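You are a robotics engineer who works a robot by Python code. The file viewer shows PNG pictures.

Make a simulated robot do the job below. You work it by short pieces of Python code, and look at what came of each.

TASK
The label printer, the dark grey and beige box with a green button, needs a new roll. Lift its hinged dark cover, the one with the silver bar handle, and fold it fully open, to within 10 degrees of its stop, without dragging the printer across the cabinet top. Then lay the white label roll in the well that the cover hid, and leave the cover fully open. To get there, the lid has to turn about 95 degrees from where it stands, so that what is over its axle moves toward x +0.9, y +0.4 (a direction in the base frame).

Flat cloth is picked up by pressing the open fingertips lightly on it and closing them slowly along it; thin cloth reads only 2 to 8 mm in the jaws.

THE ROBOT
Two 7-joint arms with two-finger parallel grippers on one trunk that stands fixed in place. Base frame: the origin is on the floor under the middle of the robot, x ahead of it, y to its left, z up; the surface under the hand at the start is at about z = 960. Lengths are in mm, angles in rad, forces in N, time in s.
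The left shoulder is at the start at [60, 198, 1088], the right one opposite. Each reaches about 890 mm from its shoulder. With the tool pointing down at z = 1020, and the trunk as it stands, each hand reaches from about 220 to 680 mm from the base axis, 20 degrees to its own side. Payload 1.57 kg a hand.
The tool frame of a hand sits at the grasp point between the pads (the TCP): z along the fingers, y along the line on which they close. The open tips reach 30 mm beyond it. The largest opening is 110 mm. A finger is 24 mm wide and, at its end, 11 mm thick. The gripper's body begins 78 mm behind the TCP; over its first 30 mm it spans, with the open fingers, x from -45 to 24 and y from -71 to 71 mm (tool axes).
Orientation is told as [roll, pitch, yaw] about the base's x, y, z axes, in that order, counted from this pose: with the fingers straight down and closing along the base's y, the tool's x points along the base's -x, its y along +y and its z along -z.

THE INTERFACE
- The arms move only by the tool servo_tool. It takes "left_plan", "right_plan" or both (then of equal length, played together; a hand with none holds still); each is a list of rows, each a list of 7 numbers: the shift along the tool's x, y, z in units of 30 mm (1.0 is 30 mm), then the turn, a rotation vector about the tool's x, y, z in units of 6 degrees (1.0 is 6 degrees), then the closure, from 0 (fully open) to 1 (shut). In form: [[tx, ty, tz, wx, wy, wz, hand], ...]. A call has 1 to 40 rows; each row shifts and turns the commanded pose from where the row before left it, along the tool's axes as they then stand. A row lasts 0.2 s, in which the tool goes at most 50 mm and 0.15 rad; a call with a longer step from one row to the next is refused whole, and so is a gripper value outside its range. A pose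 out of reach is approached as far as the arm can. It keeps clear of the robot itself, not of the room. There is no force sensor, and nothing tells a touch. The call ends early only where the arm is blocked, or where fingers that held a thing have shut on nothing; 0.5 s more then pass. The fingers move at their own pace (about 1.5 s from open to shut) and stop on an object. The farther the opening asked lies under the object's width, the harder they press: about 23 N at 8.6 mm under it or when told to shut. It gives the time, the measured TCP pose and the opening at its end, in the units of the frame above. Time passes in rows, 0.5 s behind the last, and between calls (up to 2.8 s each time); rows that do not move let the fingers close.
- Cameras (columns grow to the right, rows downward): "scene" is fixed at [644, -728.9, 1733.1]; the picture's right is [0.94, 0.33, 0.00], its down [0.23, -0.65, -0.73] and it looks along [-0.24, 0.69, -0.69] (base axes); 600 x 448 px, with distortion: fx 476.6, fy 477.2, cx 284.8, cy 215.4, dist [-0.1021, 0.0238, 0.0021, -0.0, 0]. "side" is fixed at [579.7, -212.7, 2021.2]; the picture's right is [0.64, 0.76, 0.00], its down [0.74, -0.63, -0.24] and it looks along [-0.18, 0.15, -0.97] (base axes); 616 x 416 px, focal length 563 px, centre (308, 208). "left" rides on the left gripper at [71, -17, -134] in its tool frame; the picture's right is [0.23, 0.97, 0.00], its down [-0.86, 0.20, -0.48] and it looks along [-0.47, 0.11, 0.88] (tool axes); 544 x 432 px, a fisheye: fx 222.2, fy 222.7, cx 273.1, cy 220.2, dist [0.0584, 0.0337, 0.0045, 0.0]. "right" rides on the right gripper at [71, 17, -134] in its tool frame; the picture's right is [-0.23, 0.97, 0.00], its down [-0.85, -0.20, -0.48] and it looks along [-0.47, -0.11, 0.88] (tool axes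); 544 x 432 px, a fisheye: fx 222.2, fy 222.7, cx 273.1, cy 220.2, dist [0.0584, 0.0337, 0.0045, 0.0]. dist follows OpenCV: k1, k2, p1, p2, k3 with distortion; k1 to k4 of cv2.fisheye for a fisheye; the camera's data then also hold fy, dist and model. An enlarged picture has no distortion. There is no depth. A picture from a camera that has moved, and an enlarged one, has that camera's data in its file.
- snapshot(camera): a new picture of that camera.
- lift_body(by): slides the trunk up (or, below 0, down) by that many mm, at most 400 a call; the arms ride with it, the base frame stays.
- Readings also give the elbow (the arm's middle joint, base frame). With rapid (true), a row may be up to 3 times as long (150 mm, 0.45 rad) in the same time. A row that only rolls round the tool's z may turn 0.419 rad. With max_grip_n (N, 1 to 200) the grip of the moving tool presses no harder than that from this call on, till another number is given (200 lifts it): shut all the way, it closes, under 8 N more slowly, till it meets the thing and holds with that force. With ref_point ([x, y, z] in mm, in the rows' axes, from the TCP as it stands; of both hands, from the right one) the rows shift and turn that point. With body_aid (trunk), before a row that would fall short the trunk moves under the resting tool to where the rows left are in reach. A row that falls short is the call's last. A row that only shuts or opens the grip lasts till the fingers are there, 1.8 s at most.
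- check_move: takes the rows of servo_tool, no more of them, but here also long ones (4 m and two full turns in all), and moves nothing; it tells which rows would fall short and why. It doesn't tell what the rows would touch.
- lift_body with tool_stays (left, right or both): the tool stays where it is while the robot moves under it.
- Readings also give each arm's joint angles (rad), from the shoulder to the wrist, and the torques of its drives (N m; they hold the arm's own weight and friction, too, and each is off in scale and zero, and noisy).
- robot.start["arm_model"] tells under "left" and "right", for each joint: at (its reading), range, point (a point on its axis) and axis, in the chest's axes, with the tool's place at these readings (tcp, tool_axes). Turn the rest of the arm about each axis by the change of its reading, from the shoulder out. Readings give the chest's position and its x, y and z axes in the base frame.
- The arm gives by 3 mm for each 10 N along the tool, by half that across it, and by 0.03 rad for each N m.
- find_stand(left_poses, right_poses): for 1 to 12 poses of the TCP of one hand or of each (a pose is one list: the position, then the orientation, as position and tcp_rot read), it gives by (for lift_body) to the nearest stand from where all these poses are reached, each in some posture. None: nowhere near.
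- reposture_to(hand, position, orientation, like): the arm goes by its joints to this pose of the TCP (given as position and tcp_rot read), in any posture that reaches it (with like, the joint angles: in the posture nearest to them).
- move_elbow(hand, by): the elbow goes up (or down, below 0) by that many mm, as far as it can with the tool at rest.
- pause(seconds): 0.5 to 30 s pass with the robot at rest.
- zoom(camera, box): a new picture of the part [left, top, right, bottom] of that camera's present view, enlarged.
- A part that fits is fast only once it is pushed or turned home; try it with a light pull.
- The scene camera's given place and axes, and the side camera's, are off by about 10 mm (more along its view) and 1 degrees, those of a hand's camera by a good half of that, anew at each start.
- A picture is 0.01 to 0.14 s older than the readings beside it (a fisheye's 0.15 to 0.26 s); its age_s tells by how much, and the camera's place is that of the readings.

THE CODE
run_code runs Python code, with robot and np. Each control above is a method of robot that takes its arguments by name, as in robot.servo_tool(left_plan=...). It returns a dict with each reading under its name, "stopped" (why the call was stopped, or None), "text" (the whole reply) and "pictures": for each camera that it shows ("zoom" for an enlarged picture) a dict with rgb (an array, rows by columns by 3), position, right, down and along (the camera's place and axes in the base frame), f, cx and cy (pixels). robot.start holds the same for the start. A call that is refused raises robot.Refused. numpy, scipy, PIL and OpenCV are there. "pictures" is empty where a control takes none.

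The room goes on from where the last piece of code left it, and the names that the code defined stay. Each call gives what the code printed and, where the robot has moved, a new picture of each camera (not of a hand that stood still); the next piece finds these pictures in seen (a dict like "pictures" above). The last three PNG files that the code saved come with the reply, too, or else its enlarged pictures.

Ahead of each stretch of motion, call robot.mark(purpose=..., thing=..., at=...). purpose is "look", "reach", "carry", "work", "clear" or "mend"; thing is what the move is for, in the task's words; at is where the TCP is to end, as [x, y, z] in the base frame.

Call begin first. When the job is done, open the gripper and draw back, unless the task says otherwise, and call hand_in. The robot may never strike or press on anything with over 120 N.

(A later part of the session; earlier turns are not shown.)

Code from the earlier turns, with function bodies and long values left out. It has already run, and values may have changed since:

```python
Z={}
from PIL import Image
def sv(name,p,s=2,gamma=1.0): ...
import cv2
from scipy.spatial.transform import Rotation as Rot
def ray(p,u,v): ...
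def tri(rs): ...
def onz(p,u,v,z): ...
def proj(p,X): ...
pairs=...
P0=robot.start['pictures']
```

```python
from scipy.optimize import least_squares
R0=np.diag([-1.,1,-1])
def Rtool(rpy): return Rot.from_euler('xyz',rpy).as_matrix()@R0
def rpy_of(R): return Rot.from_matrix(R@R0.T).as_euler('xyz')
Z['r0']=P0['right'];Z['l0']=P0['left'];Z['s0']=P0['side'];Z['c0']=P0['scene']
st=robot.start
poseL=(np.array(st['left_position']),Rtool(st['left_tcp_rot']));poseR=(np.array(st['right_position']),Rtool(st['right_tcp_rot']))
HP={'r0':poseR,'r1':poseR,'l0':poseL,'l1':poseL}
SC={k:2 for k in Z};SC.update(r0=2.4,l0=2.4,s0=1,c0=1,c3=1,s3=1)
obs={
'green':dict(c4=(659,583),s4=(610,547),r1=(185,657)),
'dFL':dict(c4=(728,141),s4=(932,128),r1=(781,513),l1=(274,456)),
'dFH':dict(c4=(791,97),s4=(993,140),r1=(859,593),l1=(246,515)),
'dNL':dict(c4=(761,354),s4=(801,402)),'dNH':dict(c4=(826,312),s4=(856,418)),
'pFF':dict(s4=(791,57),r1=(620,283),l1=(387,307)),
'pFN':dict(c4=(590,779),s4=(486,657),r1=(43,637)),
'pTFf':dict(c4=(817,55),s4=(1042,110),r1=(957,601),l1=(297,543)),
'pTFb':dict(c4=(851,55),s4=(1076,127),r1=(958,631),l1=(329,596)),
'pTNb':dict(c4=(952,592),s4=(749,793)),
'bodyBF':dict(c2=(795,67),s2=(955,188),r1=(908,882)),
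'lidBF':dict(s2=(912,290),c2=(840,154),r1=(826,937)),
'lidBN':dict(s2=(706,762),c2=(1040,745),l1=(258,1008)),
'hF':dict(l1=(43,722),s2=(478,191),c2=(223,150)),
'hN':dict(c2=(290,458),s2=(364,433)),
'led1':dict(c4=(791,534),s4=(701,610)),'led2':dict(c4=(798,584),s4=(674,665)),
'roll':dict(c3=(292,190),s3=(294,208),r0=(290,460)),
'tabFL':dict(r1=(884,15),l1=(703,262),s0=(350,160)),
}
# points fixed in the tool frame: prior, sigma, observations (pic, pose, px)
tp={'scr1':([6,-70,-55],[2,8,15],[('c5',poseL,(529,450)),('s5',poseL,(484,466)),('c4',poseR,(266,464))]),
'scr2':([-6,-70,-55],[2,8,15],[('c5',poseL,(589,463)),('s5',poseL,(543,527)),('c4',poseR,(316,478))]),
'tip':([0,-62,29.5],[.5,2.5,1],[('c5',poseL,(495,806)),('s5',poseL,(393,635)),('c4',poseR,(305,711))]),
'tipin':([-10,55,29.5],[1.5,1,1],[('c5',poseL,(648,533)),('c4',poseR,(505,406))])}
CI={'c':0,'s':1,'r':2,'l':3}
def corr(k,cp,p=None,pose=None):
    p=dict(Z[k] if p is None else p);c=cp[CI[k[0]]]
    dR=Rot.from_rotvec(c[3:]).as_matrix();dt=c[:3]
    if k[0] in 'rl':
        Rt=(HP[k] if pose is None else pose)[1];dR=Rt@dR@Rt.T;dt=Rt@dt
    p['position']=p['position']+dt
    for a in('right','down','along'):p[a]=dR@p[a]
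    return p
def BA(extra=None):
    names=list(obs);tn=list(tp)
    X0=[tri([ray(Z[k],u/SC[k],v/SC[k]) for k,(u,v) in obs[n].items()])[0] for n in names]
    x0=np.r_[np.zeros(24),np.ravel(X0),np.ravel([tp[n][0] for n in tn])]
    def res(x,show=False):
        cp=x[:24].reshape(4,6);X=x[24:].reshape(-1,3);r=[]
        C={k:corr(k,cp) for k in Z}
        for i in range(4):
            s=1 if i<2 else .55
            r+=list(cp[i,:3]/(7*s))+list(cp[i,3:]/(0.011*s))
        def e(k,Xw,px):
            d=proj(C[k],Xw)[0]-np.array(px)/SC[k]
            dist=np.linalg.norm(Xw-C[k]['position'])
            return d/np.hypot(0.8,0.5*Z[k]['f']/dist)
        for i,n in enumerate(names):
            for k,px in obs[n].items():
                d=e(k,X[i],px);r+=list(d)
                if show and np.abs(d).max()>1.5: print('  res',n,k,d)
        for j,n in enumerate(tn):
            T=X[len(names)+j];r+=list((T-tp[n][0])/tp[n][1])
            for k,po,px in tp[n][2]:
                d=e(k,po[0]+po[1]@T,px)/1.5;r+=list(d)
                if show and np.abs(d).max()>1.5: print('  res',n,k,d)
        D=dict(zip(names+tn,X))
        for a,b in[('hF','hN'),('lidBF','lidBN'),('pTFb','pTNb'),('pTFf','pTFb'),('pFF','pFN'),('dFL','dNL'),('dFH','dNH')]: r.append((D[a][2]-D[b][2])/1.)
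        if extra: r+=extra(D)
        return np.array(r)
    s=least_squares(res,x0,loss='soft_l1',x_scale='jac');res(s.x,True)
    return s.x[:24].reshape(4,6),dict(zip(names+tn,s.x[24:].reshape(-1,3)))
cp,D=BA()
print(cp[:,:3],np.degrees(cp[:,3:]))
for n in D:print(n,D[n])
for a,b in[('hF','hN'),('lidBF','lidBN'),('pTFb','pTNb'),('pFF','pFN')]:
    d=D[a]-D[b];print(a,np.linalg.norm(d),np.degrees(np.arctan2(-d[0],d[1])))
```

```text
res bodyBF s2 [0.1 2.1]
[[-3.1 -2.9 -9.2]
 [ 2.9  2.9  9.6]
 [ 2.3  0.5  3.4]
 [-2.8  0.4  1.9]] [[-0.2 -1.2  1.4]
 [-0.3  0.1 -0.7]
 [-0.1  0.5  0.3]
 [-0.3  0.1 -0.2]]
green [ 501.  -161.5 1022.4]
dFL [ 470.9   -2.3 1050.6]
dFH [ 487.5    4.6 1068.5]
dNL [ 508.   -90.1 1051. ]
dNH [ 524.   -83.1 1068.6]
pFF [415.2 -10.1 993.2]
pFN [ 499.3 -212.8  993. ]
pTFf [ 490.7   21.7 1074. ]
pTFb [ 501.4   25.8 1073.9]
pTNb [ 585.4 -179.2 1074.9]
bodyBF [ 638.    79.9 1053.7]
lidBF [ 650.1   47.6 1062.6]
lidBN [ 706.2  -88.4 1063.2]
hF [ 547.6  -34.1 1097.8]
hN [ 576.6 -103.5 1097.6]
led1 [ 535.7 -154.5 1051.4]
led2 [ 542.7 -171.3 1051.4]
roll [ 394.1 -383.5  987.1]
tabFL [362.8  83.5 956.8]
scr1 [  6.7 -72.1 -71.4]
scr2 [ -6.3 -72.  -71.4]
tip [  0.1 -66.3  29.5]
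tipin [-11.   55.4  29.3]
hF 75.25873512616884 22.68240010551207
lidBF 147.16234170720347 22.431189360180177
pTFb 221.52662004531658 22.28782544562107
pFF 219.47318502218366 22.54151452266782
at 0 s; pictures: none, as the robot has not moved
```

```python
obs.update({'tabBL':dict(s2=(1211,577),c1=(1035,345)),
'pFNb':dict(c4=(587,824),r1=(47,607)),'pFFb':dict(r1=(573,279),l1=(445,347)),
'trayNF':dict(c1=(527,826),s1=(173*2,351*2)),'trayNB':dict(c1=(786,822),s1=(264*2,402*2))})
def extra(D):
    r=[(D['tabBL'][2]-D['tabFL'][2])/1.5,(D['pFNb'][2]-D['tabFL'][2])/2,(D['pFFb'][2]-D['pFNb'][2])/1,(D['tabFL'][2]-960)/4]
    r+=list((D['pFNb']-D['pFN'])[:2]/1)+list((D['pFFb']-D['pFF'])[:2]/1)
    return r
cp,D=BA(extra)
print(cp[:,:3],np.degrees(cp[:,3:]))
yaw=np.radians(22.4);U=np.array([np.cos(yaw),np.sin(yaw),0]);V=np.array([-U[1],U[0],0]);W=np.array([0,0,1.])
H=(D['hF']+D['hN'])/2
def uv(X): return np.array([(X-H)@U,(X-H)@V,X[2]])
print('H',H)
for n in obs:print(n,D[n],uv(D[n]))
C={k:corr(k,cp) for k in Z}
zl=D['lidBF'][2]
for n,k,px in[('postN','c2',(256,565)),('postF','c2',(204,320)),('lidFF','s2',(468,72)),('lidFN','s2',(245,530)),('lidFF','l1',(277,634))]:
    print(n,uv(onz(C[k],px[0]/2,px[1]/2,zl)))
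Z['c6']=robot.zoom(camera='scene',box=[390,60,600,330])['pictures']['zoom']
Z['s6']=robot.zoom(camera='side',box=[400,130,616,416])['pictures']['zoom']
SC.update(c6=2,s6=2)
sv('c6.png',Z['c6'],2,.8);sv('s6.png',Z['s6'],2,.8)
```

```text
res bodyBF s2 [-0.   1.9]
[[ -3.9  -3.1 -11.3]
 [  1.2   3.2   9.9]
 [  2.4   0.3   3. ]
 [ -2.8  -0.1   1.8]] [[-0.1 -1.2  1.3]
 [-0.3 -0.  -0.7]
 [-0.1  0.5  0.3]
 [-0.3  0.1 -0.2]]
H [ 562.   -68.9 1097.7]
green [ 501.  -161.8 1022.8] [ -91.8  -62.6 1022.8]
dFL [ 470.9   -2.4 1050.7] [ -58.9   96.2 1050.7]
dFH [ 487.5    4.4 1068.6] [ -40.9   96.2 1068.6]
dNL [ 507.9  -90.2 1051.1] [ -58.1    0.9 1051.1]
dNH [ 523.9  -83.2 1068.7] [ -40.7    1.3 1068.7]
pFF [415.2 -10.2 993.2] [-113.3  110.2  993.2]
pFN [ 499.3 -212.8  993.2] [-112.8 -109.2  993.2]
pTFf [ 490.7   21.5 1074.1] [ -31.4  110.8 1074.1]
pTFb [ 501.4   25.6 1074.1] [ -20.   110.5 1074.1]
pTNb [ 585.2 -179.4 1075. ] [ -20.6 -111.  1075. ]
bodyBF [ 637.9   79.8 1053.8] [ 126.8  108.5 1053.8]
lidBF [ 650.    47.5 1062.7] [ 125.7   74.1 1062.7]
lidBN [ 706.   -88.5 1063.2] [ 125.7  -73.  1063.2]
hF [ 547.5  -34.2 1097.9] [  -0.1   37.6 1097.9]
hN [ 576.5 -103.6 1097.6] [   0.1  -37.6 1097.6]
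led1 [ 535.7 -154.6 1051.6] [ -57.   -69.2 1051.6]
led2 [ 542.6 -171.4 1051.6] [ -57.   -87.4 1051.6]
roll [ 394.3 -383.4  988.1] [-274.9 -226.9  988.1]
tabFL [362.8  83.3 956.9] [-126.2  216.6  956.9]
tabBL [783.7  84.  956.3] [263.2  56.9 956.3]
pFNb [ 499.2 -212.3  970.7] [-112.8 -108.6  970.7]
pFFb [415.1  -9.8 971.7] [-113.3  110.6  971.7]
trayNF [ 619.9 -263.1  968.9] [ -20.4 -201.6  968.9]
trayNB [ 712.8 -227.2  971.8] [  79.1 -203.8  971.8]
postN [   0.2  -29.5 1062.7]
postF [  -0.1   30.8 1062.7]
lidFF [ -16.4   74.7 1062.7]
lidFN [ -16.6  -73.8 1062.7]
lidFF [ -16.5   73.8 1062.7]
at 0 s; pictures: c6.png, s6.png
```

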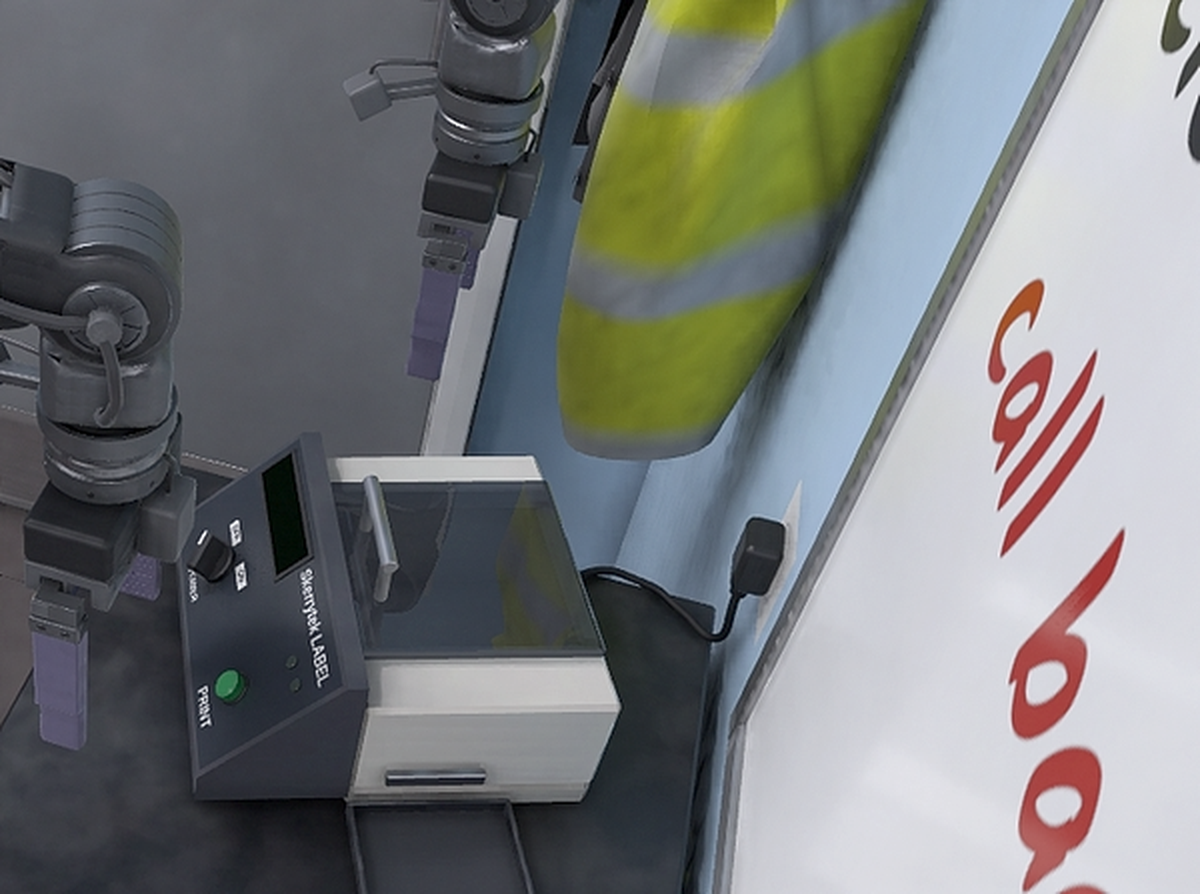

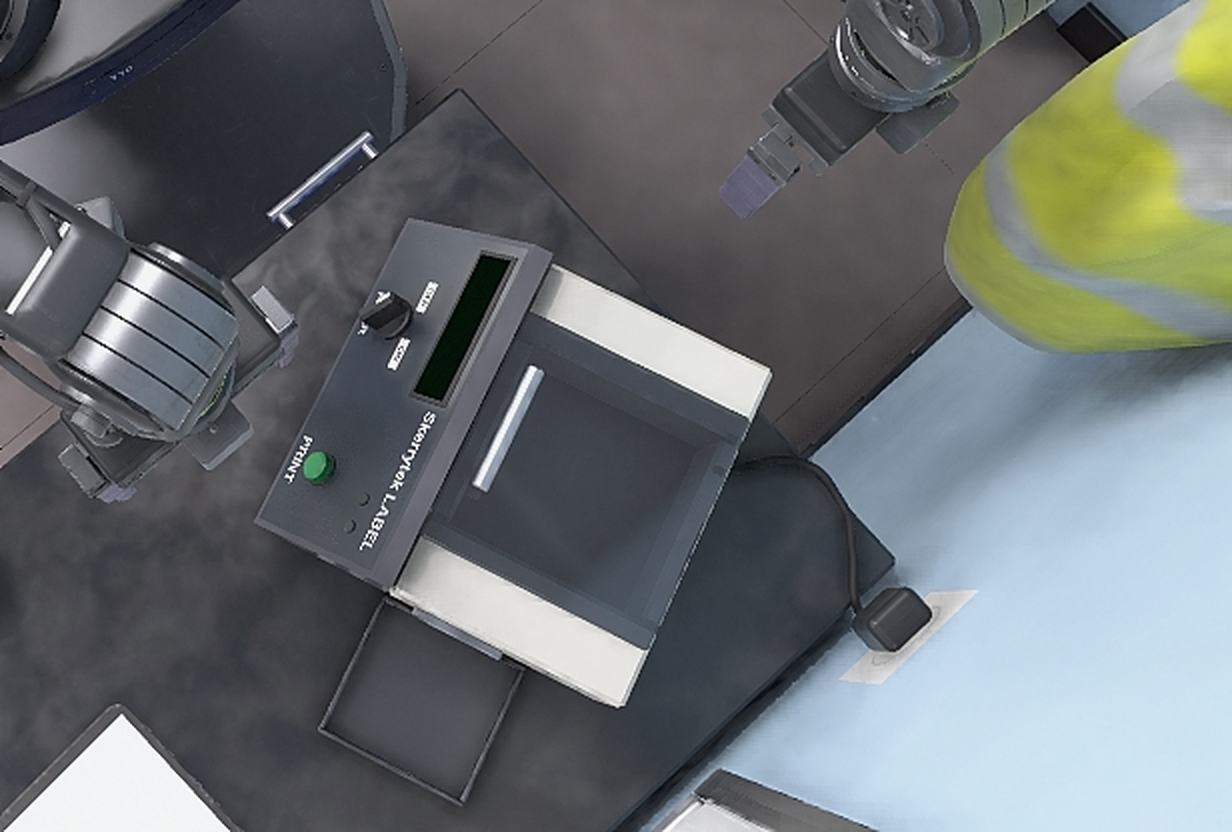

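```python
def extra(D):
    r=[(D['tabBL'][2]-D['tabFL'][2])/1.5,(D['pFFb'][2]-D['pFNb'][2])/1,(D['tabFL'][2]-960)/4]
    r+=list((D['pFNb']-D['pFN'])[:2]/1)+list((D['pFFb']-D['pFF'])[:2]/1)
    return r
obs['tabFL']=dict(r1=(884,15),l1=(703,262),s6=(459,88))
cp,D=BA(extra);H=(D['hF']+D['hN'])/2;print(H,D['tabFL'],D['roll'],D['lidBF'])
C={k:corr(k,cp) for k in Z}
def T(**kw): return tri([ray(C[k],u/SC[k],v/SC[k]) for k,(u,v) in kw.items()])
print('board corner',T(c6=(730,737),s6=(695,795)))
print('socket top far',T(c6=(801,481),s6=(977,590)))
print('plug',T(c6=(765,530),s6=(895,618)))
print('vest bottom',T(c6=(640,440),s6=(1000,300)))
for z in(1100,1150,1200,1300,1400): print(z,onz(C['s6'],1040/2,350/2,z),onz(C['s6'],950/2,270/2,z))
Z['c7']=robot.zoom(camera='scene',box=[385,225,460,290])['pictures']['zoom']
Z['s7']=robot.zoom(camera='side',box=[365,262,468,362])['pictures']['zoom']
SC.update(c7=2,s7=2)
def enh(name,p,lo,hi,s=2):
    a=np.clip((p['rgb'].astype(float)-lo)/(hi-lo),0,1)*255; sv(name,a,s)
enh('c7.png',Z['c7'],20,130);enh('s2.png',Z['s2'],25,95)
```

```text
res bodyBF s2 [-0.  2.]
  res lidBN s2 [-1.6 -0.6]
[ 562.1  -69.  1097.9] [362.8  83.4 956.5] [ 394.4 -383.7  988.5] [ 650.    47.4 1062.8]
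board corner (array([ 783.1, -121.8, 1055.6]), [0.5, 0.5])
socket top far (array([ 799.7,   69. , 1094.3]), [0.2, 0.2])
plug (array([ 783.1,   26. , 1084.3]), [0.6, 0.6])
vest bottom (array([712.9, 263.5, 944. ]), [1.5, 1.5])
1100 [ 728.   191.7 1100. ] [ 661.5  186.5 1100. ]
1150 [ 720.1  170.2 1150. ] [ 657.2  165.2 1150. ]
1200 [ 712.3  148.7 1200. ] [ 652.9  144.  1200. ]
1300 [ 696.5  105.6 1300. ] [ 644.3  101.5 1300. ]
1400 [ 680.8   62.5 1400. ] [ 635.7   59.  1400. ]
at 0 s; pictures: c7.png, s2.png
```

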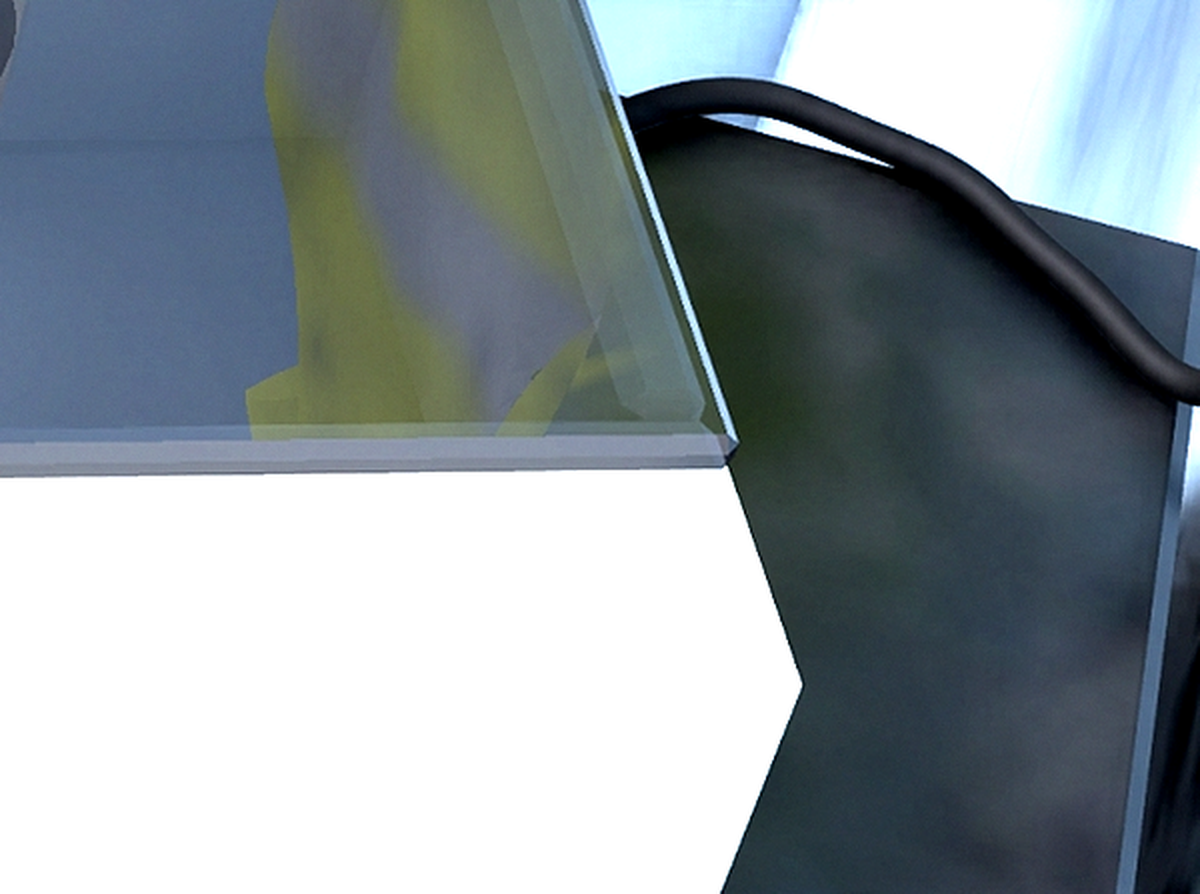

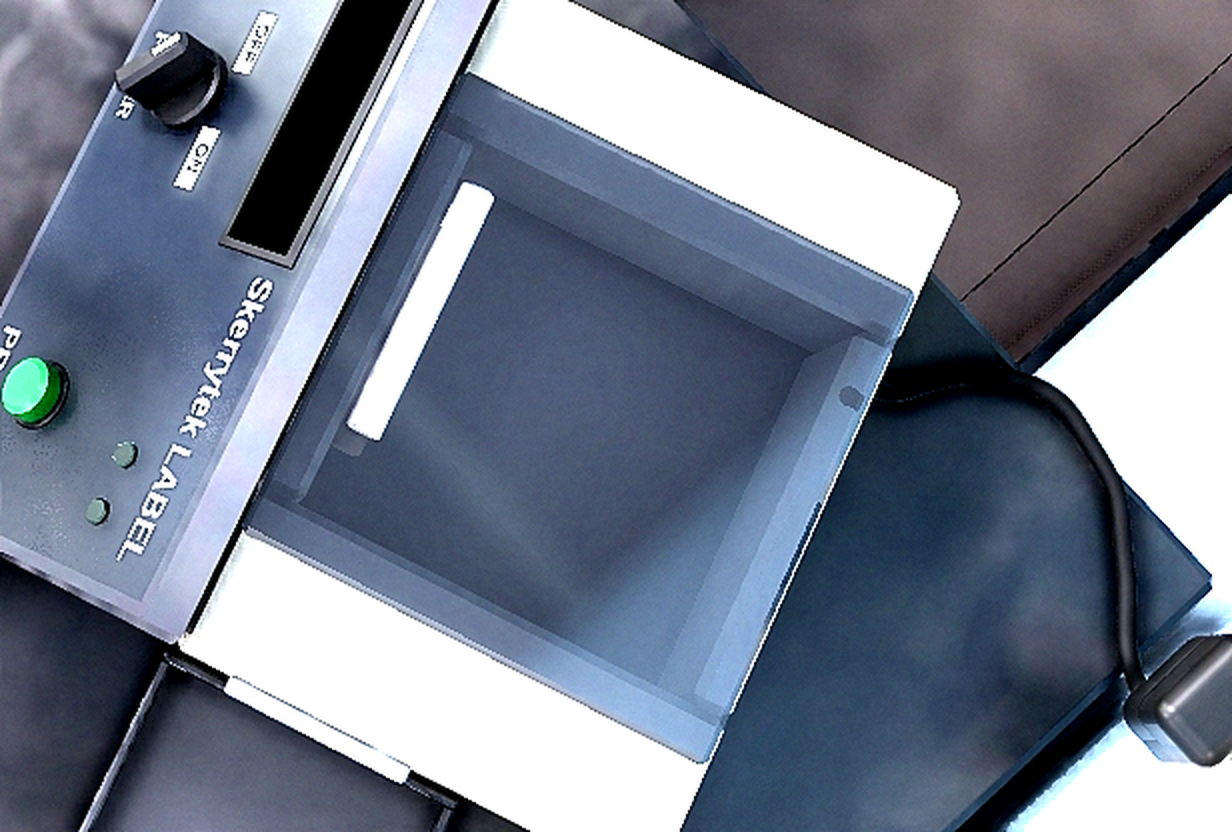

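```python
C={k:corr(k,cp) for k in Z}
X,e=T(c7=(672,402),s2=(710,700));print('barrel',uv(X),e)
def onv(p,u,v,vv):
    o,d=ray(p,u,v);return o+d*(vv-(o-H)@V)/(d@V)
for px in[(722,436),(738,443),(725,466),(0,443),(0,476)]: print(px,uv(onv(C['c7'],px[0]/2,px[1]/2,-73.8)))
for px in[(620,400),(640,418),(700,420),(703,405),(690,392),(640,395)]: print('b',px,uv(onv(C['c7'],px[0]/2,px[1]/2,-57)))
print('body corner',uv(onv(C['c7'],803/2,684/2,-110)))
for px in[(885,335),(440,128),(262,487),(725,722),(665,688),(858,338)]: print('well',uv(onz(C['s2'],px[0]/2,px[1]/2,1056)))
from scipy.spatial.transform import Slerp
def Rphi(phi,yw=None):
    return Rot.from_euler('z',yaw if yw is None else yw).as_matrix()@Rot.from_euler('y',-np.radians(phi)).as_matrix()@R0
def rows_of(start,poses,grip):
    p,R=start;rows=[]
    g=np.broadcast_to(grip,(len(poses),))
    for (q,Q),gg in zip(poses,g):
        rows.append([*map(float,R.T@(q-p)/30),*map(float,np.degrees(Rot.from_matrix(R.T@Q).as_rotvec())/6),float(gg)]);p,R=q,Q
    return rows
def ease(n): 
    t=np.arange(1,n+1)/n; return t*t*(3-2*t)
def bez(pts,s):
    pts=[np.array(p,float) for p in pts]
    while len(pts)>1: pts=[a*(1-s)+b*s for a,b in zip(pts,pts[1:])]
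    return pts[0]
def slerp(A,B,s): return A@Rot.from_rotvec(Rot.from_matrix(A.T@B).as_rotvec()*s).as_matrix()
def path(a,b,n,via=()): return [(bez([a[0],*via,b[0]],s),slerp(a[1],b[1],s)) for s in ease(n)]
def cur(r): return (np.array(r['right_position']),Rtool(r['right_tcp_rot']))
hinge=np.array([123.,1058.])
def bar(th):
    a,b=-hinge[0],H[2]-hinge[1];t=np.radians(th)
    P=H+U*(hinge[0]+a*np.cos(t)+b*np.sin(t));P[2]=hinge[1]-a*np.sin(t)+b*np.cos(t);return P
OFF=np.array([0,0,12.])
def gp(th,phi): R=Rphi(phi);return(bar(th)-R@OFF,R)
dz=np.array([0,0,54.])
for phe in(24,27,30,33):
    ps=[(gp(0,60)[0]-Rphi(60)[:,2]*55,Rphi(60)),gp(0,60)]+[gp(t,max(phe,60-t)) for t in list(range(10,90,10))+[90,93,96,99,102,105,108]]
    r=robot.check_move(right_plan=rows_of(poseR,[(p-dz,R) for p,R in ps],0));print(phe,r['text'])
```

```text
barrel [ 123.7  -56.5 1051.6] [1.0, 1.0]
(722, 436) [ 124.3  -73.8 1064.1]
(738, 443) [ 126.8  -73.8 1062.6]
(725, 466) [ 126.2  -73.8 1057.8]
(0, 443) [  25.3  -73.8 1064.5]
(0, 476) [  26.4  -73.8 1057.7]
b (620, 400) [ 117.1  -57.  1052.5]
b (640, 418) [ 120.7  -57.  1048.7]
b (700, 420) [ 129.4  -57.  1048.1]
b (703, 405) [ 129.   -57.  1051.3]
b (690, 392) [ 126.6  -57.  1054. ]
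b (640, 395) [ 119.6  -57.  1053.5]
body corner [ 127.8 -110.  1055.6]
well [ 124.9   60.6 1056. ]
well [ -16.5   57.4 1056. ]
well [ -17.5  -60.2 1056. ]
well [ 128.3  -60.1 1056. ]
well [ 109.2  -59.2 1056. ]
well [ 118.3   56.2 1056. ]
24 right hand would fall short: row 12, 13, 14, 15, 16, 17 (row 12: joint 6, 7 at its end (1 is at the shoulder); short by 7.0 mm and 0.0 rad; the last pose is in reach with the trunk moved by 50.0 mm; with body_aid the robot looks for a place from which the rows are in reach)
27 right hand would fall short: row 16, 17 (row 16: joint 6, 7 at its end (1 is at the shoulder); short by 7.0 mm and 0.0 rad; another posture of the arm reaches the last pose; with body_aid the robot looks for a place from which the rows are in reach)
30 every row is in reach
33 every row is in reach
at 0 s; pictures: scene, side
```

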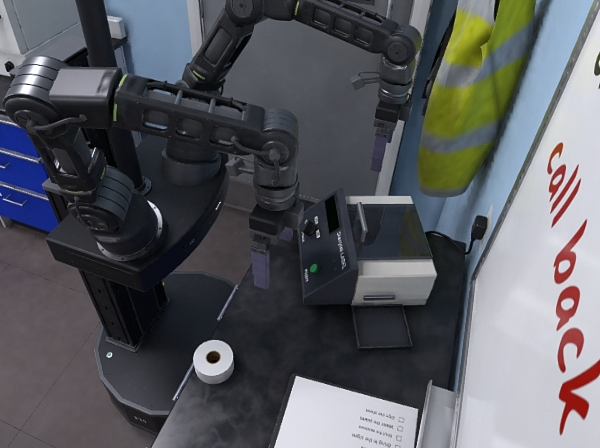

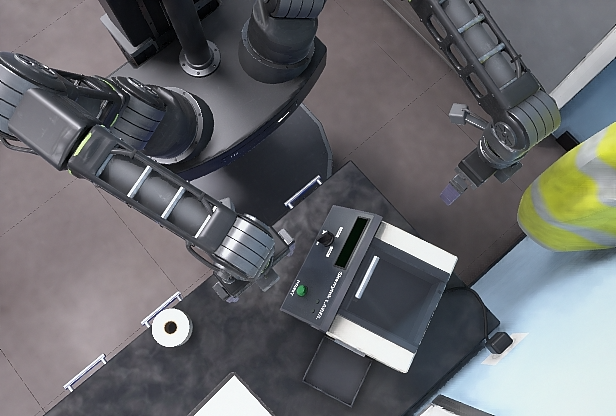

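```python
hinge=np.array([125.,1057.5])
for phe in(27,30,33,36):
    ps=[(gp(0,60)[0]-Rphi(60)[:,2]*55,Rphi(60)),gp(0,60)]+[gp(t,max(phe,60-t)) for t in list(range(10,90,10))+[90,93,96,99,102,105,108]]
    r=robot.check_move(right_plan=rows_of(poseR,ps,0));print(phe,r['text'])
print(ps[0][0],uv(ps[0][0]),uv(poseR[0]))
print('knob',T(c4=(605,275),s4=(742,213),r1=(520,480)))
```

```text
27 right hand would fall short: row 10, 11, 12, 13, 14, 15, 16, 17 (row 10: joint 1, 6 at its end (1 is at the shoulder); short by 13.0 mm and 0.0 rad; no clear posture reaches the last pose from here; it does with the tool turned by [0.192, -0.489, 0.0] rad about the base axes; with body_aid the robot looks for a place from which the rows are in reach)
30 right hand would fall short: row 14, 15, 16, 17 (row 14: joint 6 at its end (1 is at the shoulder); short by 7.0 mm and 0.0 rad; the last pose is in reach with the trunk moved by 50.0 mm; with body_aid the robot looks for a place from which the rows are in reach)
33 every row is in reach
36 every row is in reach
[ 508.4  -91.1 1131.4] [ -58.     0.  1131.4] [-167.3  -70.3 1085.2]
knob (array([ 450.8,  -64.1, 1039.5]), [0.1, 0.2, 0.3])
at 0 s; pictures: scene, side
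```

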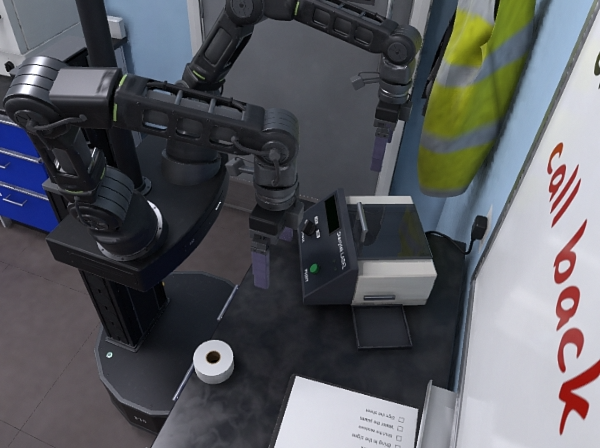

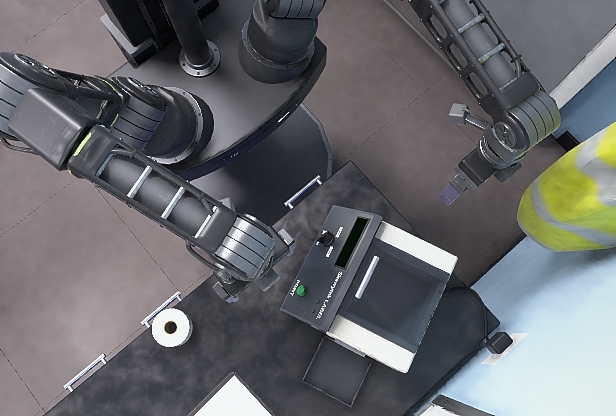

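```python
pre=(gp(0,60)[0]-Rphi(60)[:,2]*45,Rphi(60))
robot.mark(purpose='reach',thing='silver bar handle of the cover',at=[float(x) for x in gp(0,60)[0]])
r=robot.lift_body(by=50);print(r['text'])
rows=rows_of(cur(r),path(cur(r),pre,13),0.05)
c=robot.check_move(right_plan=rows);print(c['text'])
if 'every row' in c['text']:
    r=robot.servo_tool(right_plan=rows);print(r['text']);print(pre[0],rpy_of(pre[1]).round(3).tolist())
```

```text
t: 1.2
left_position: [548.7, 197.3, 1134.1]
left_tcp_rot: [0.001, 0.001, 0.0]
left_grip_width: 109.9
left_joint angles: [-0.524, 0.466, -0.504, 1.375, -0.133, 1.377, 0.091]
left_joint torques: [-5.04, -8.43, 0.96, -9.36, -0.13, 0.08, 0.12]
left_elbow: [213.3, 223.8, 1405.0]
right_position: [434.8, -198.6, 1135.0]
right_tcp_rot: [0.0, 0.002, -0.001]
right_grip_width: 110.1
right_joint angles: [-0.223, 0.056, -0.005, 1.861, -0.353, 1.319, 0.323]
right_joint torques: [-2.29, -12.94, 2.23, -8.67, -0.12, 0.09, -0.21]
right_elbow: [112.1, -290.5, 1429.0]
trunk travel left (down, up): [-586.0, 4.0]
chest position: [1.6, 0.5, 1138.0]
chest axes: [[1.0, 0.0, -0.0017], [0.0, 1.0, 0.0001], [0.0017, -0.0001, 1.0]]
every row is in reach
t: 5.9
left_position: [549.6, 198.3, 1134.6]
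left_tcp_rot: [0.001, 0.001, 0.0]
left_grip_width: 109.9
left_joint angles: [-0.524, 0.464, -0.504, 1.372, -0.133, 1.381, 0.091]
left_joint torques: [-4.33, -7.98, 0.96, -9.07, -0.08, -0.05, 0.08]
left_elbow: [213.3, 223.8, 1405.0]
right_position: [515.3, -87.9, 1128.4]
right_tcp_rot: [0.009, -1.044, 0.381]
right_grip_width: 105.1
right_joint angles: [0.934, -0.227, 1.126, 2.464, -0.55, -0.209, 0.318]
right_joint torques: [-1.38, -6.68, 0.37, -8.48, -0.03, -1.33, -0.19]
right_elbow: [50.0, -240.9, 1446.5]
right joints allow a turn about the tool's z of: [3.665, -4.538]
trunk travel left (down, up): [-586.0, 4.0]
chest position: [1.7, -0.5, 1137.2]
chest axes: [[1.0, 0.0, -0.0013], [0.0, 1.0, 0.0], [0.0013, 0.0, 1.0]]
[ 516.4  -87.8 1126.4] [-0.0, -1.047, 0.391]
at 6 s; pictures: scene, right, left, side
```

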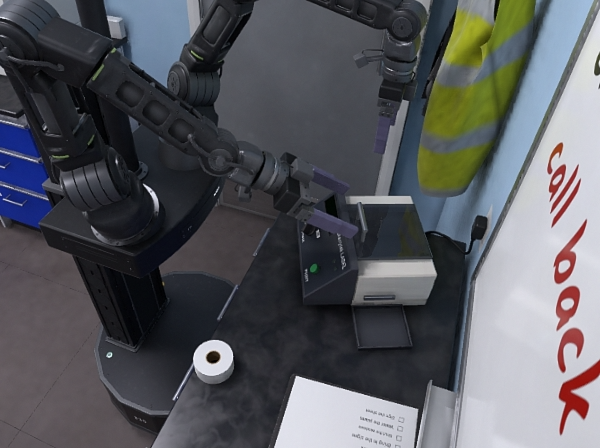

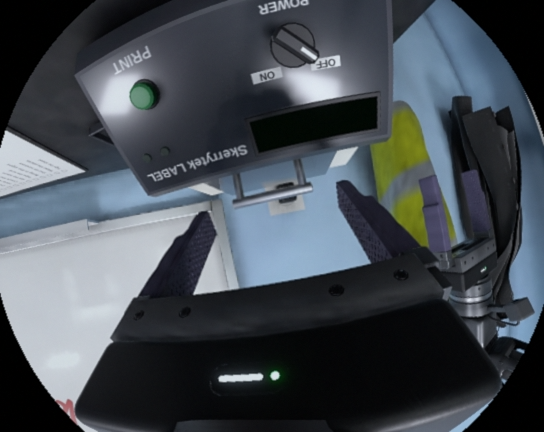

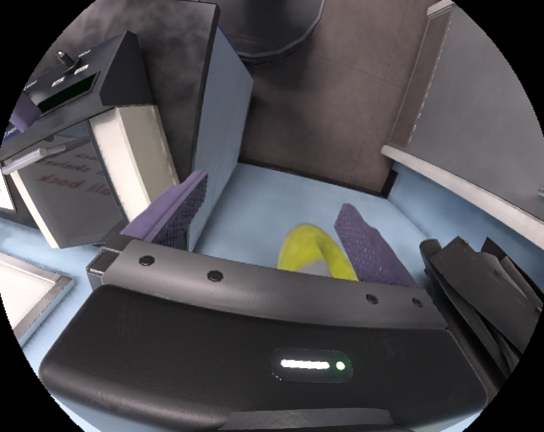

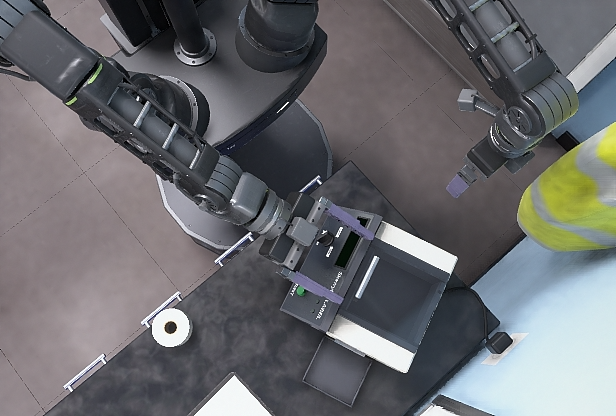

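```python
def zm(k,cam,box,pose=None):
    Z[k]=robot.zoom(camera=cam,box=box)['pictures']['zoom'];SC[k]=2
    if pose is not None: HP[k]=pose
    C[k]=corr(k,cp);return C[k]
def over(name,p,pts=(),lines=(),gamma=.7,s=2):
    a=(255*(p['rgb']/255.)**gamma).astype(np.uint8)
    a=np.ascontiguousarray(cv2.resize(a,None,fx=s,fy=s,interpolation=cv2.INTER_CUBIC))
    for X in pts:
        q=proj(p,X)[0]*s;cv2.drawMarker(a,(int(round(q[0])),int(round(q[1]))),(255,0,0),cv2.MARKER_CROSS,12,1)
    for L in lines:
        q=proj(p,np.array(L))*s;cv2.polylines(a,[np.round(q).astype(np.int32)],False,(0,255,0),1,cv2.LINE_AA)
    Image.fromarray(a).save(name)
def fingers(po,w): return [[po[0]+po[1]@np.array([x,s*w/2,z]) for x,z in[(-12,0),(-12,30),(12,30),(12,0)]] for s in(-1,1)]
po=cur(r);po1=po
zm('r2','right',[180,120,380,260],po);zm('s8','side',[305,215,410,320]);zm('c8','scene',[305,170,405,250])
for k in('r2','s8','c8'): over(k+'.png',C[k],[D[n] for n in('hF','hN','dNL','dNH','dFH')],fingers(po,r['right_grip_width']))
```

```text
at 6 s; pictures: r2.png, s8.png, c8.png
```

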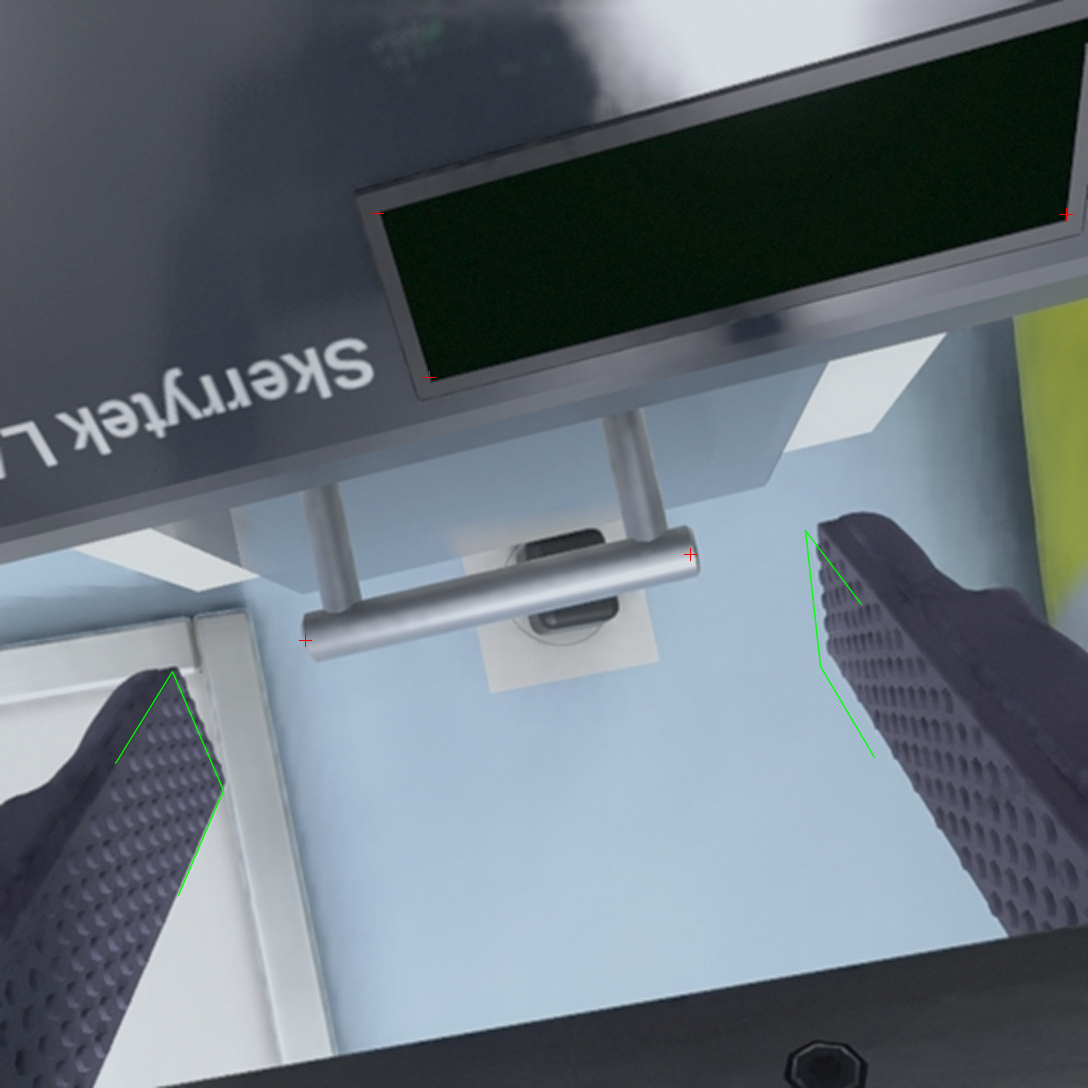

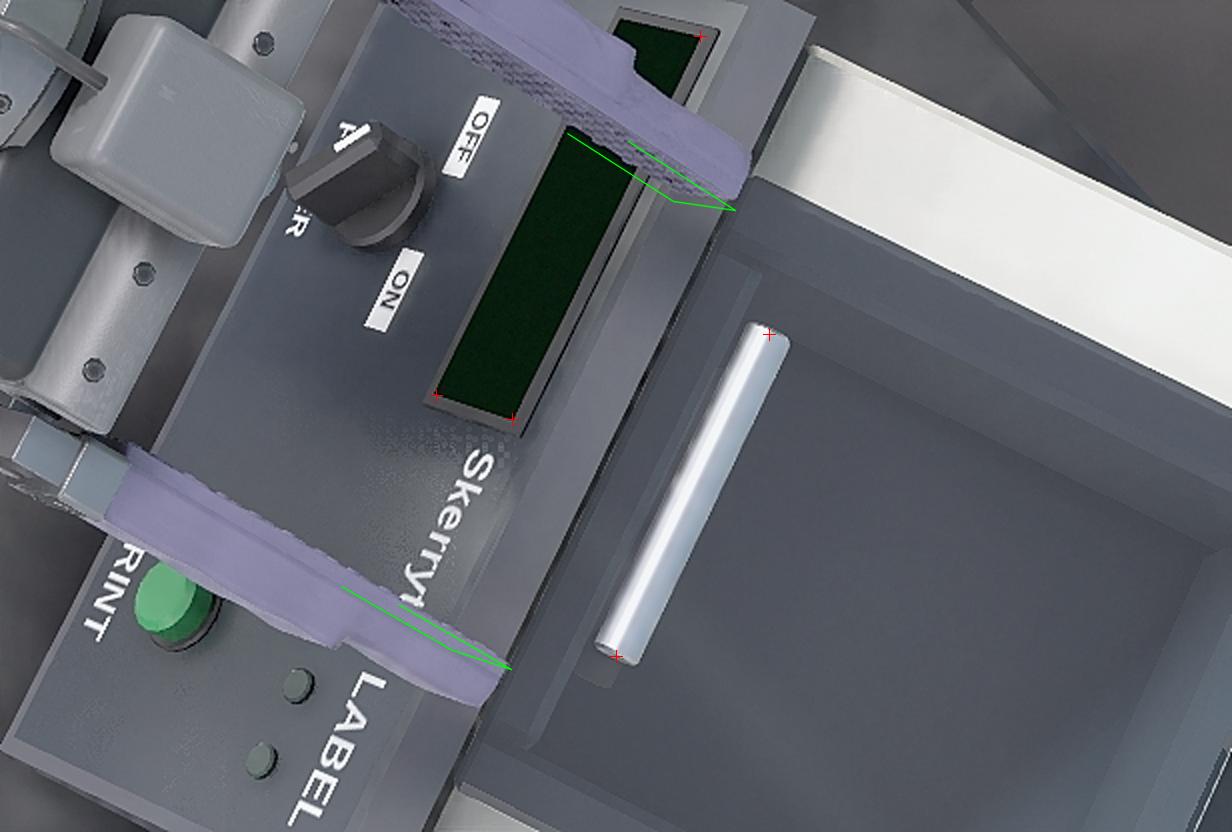

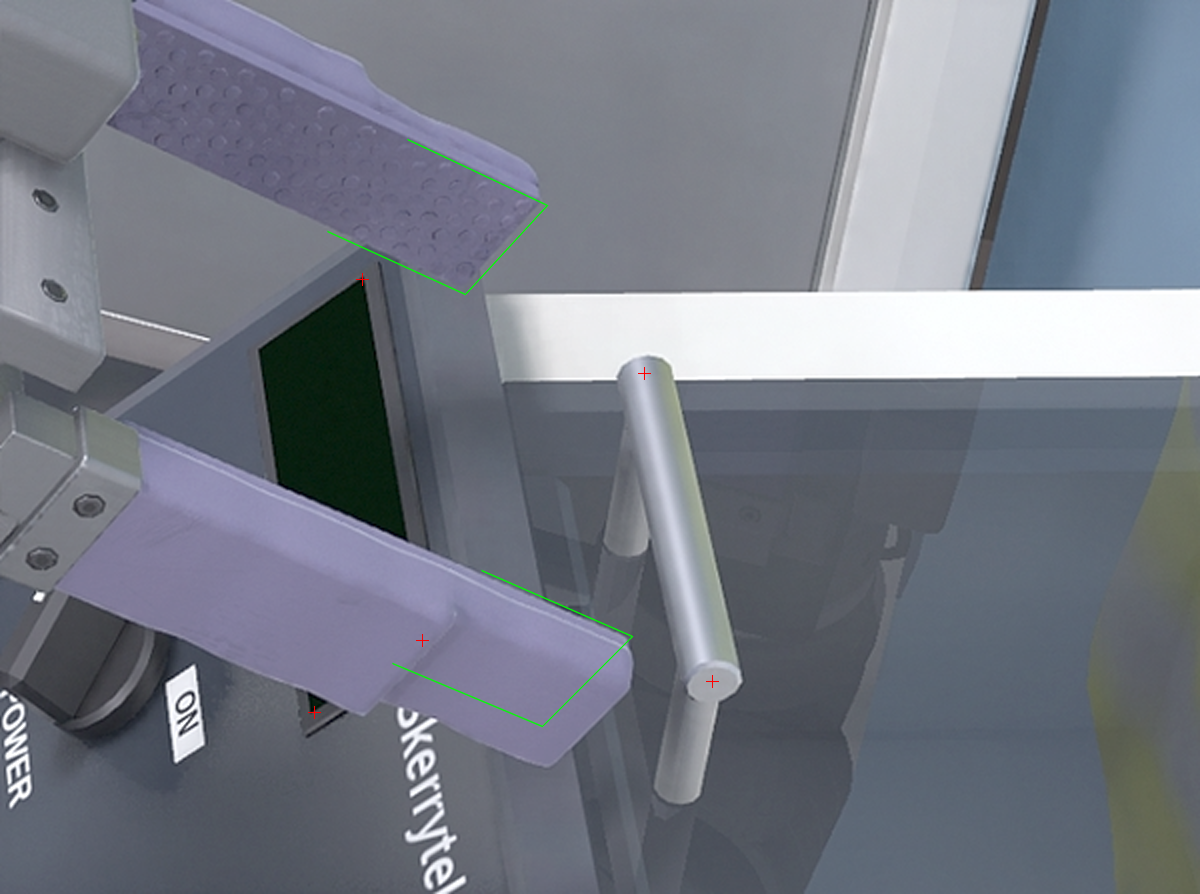

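```python
cmd=pre
g=gp(0,60)
robot.mark(purpose='reach',thing='silver bar handle of the cover',at=[float(x) for x in g[0]])
ps=path(cmd,g,6)+[g,g]
rows=rows_of(cmd,ps,[.08,.11,.14,.17,.2,.2,.2,1])
r=robot.servo_tool(right_plan=rows,max_grip_n=14);cmd=g
def rep(r):
    print(r['stopped'],'t',r['t'],'pos',r['right_position'],'err uvz',np.round(uv(cur(r)[0])-uv(cmd[0]),1),'rot err deg',np.degrees(Rot.from_matrix(cmd[1].T@cur(r)[1]).as_rotvec()).round(2).tolist(),'w',r['right_grip_width'])
    print(' q',r['right_joint angles'],'tau',r['right_joint torques'],'chest',r['chest position'])
rep(r);po=cur(r)
zm('r3','right',[180,140,380,280],po);zm('s9','side',[305,215,410,320]);zm('c9','scene',[305,170,405,250])
for k in('r3','s9','c9'): over(k+'.png',C[k],[D[n] for n in('hF','hN','dNL','dNH','dFH')],fingers(po,r['right_grip_width']))
```

```text
None t 8.6 pos [550.5, -73.7, 1104.5] err uvz [-2.1  0.1  0.6] rot err deg [0.09, 0.13, -0.15] w 76.0
 q [1.698, -0.251, 1.876, 2.367, -0.454, -0.29, 0.237] tau [-2.57, 1.88, 0.91, -8.64, -0.18, -1.42, -0.13] chest [2.0, -0.7, 1137.2]
at 9 s; pictures: scene, right, side, r3.png, s9.png, c9.png
```

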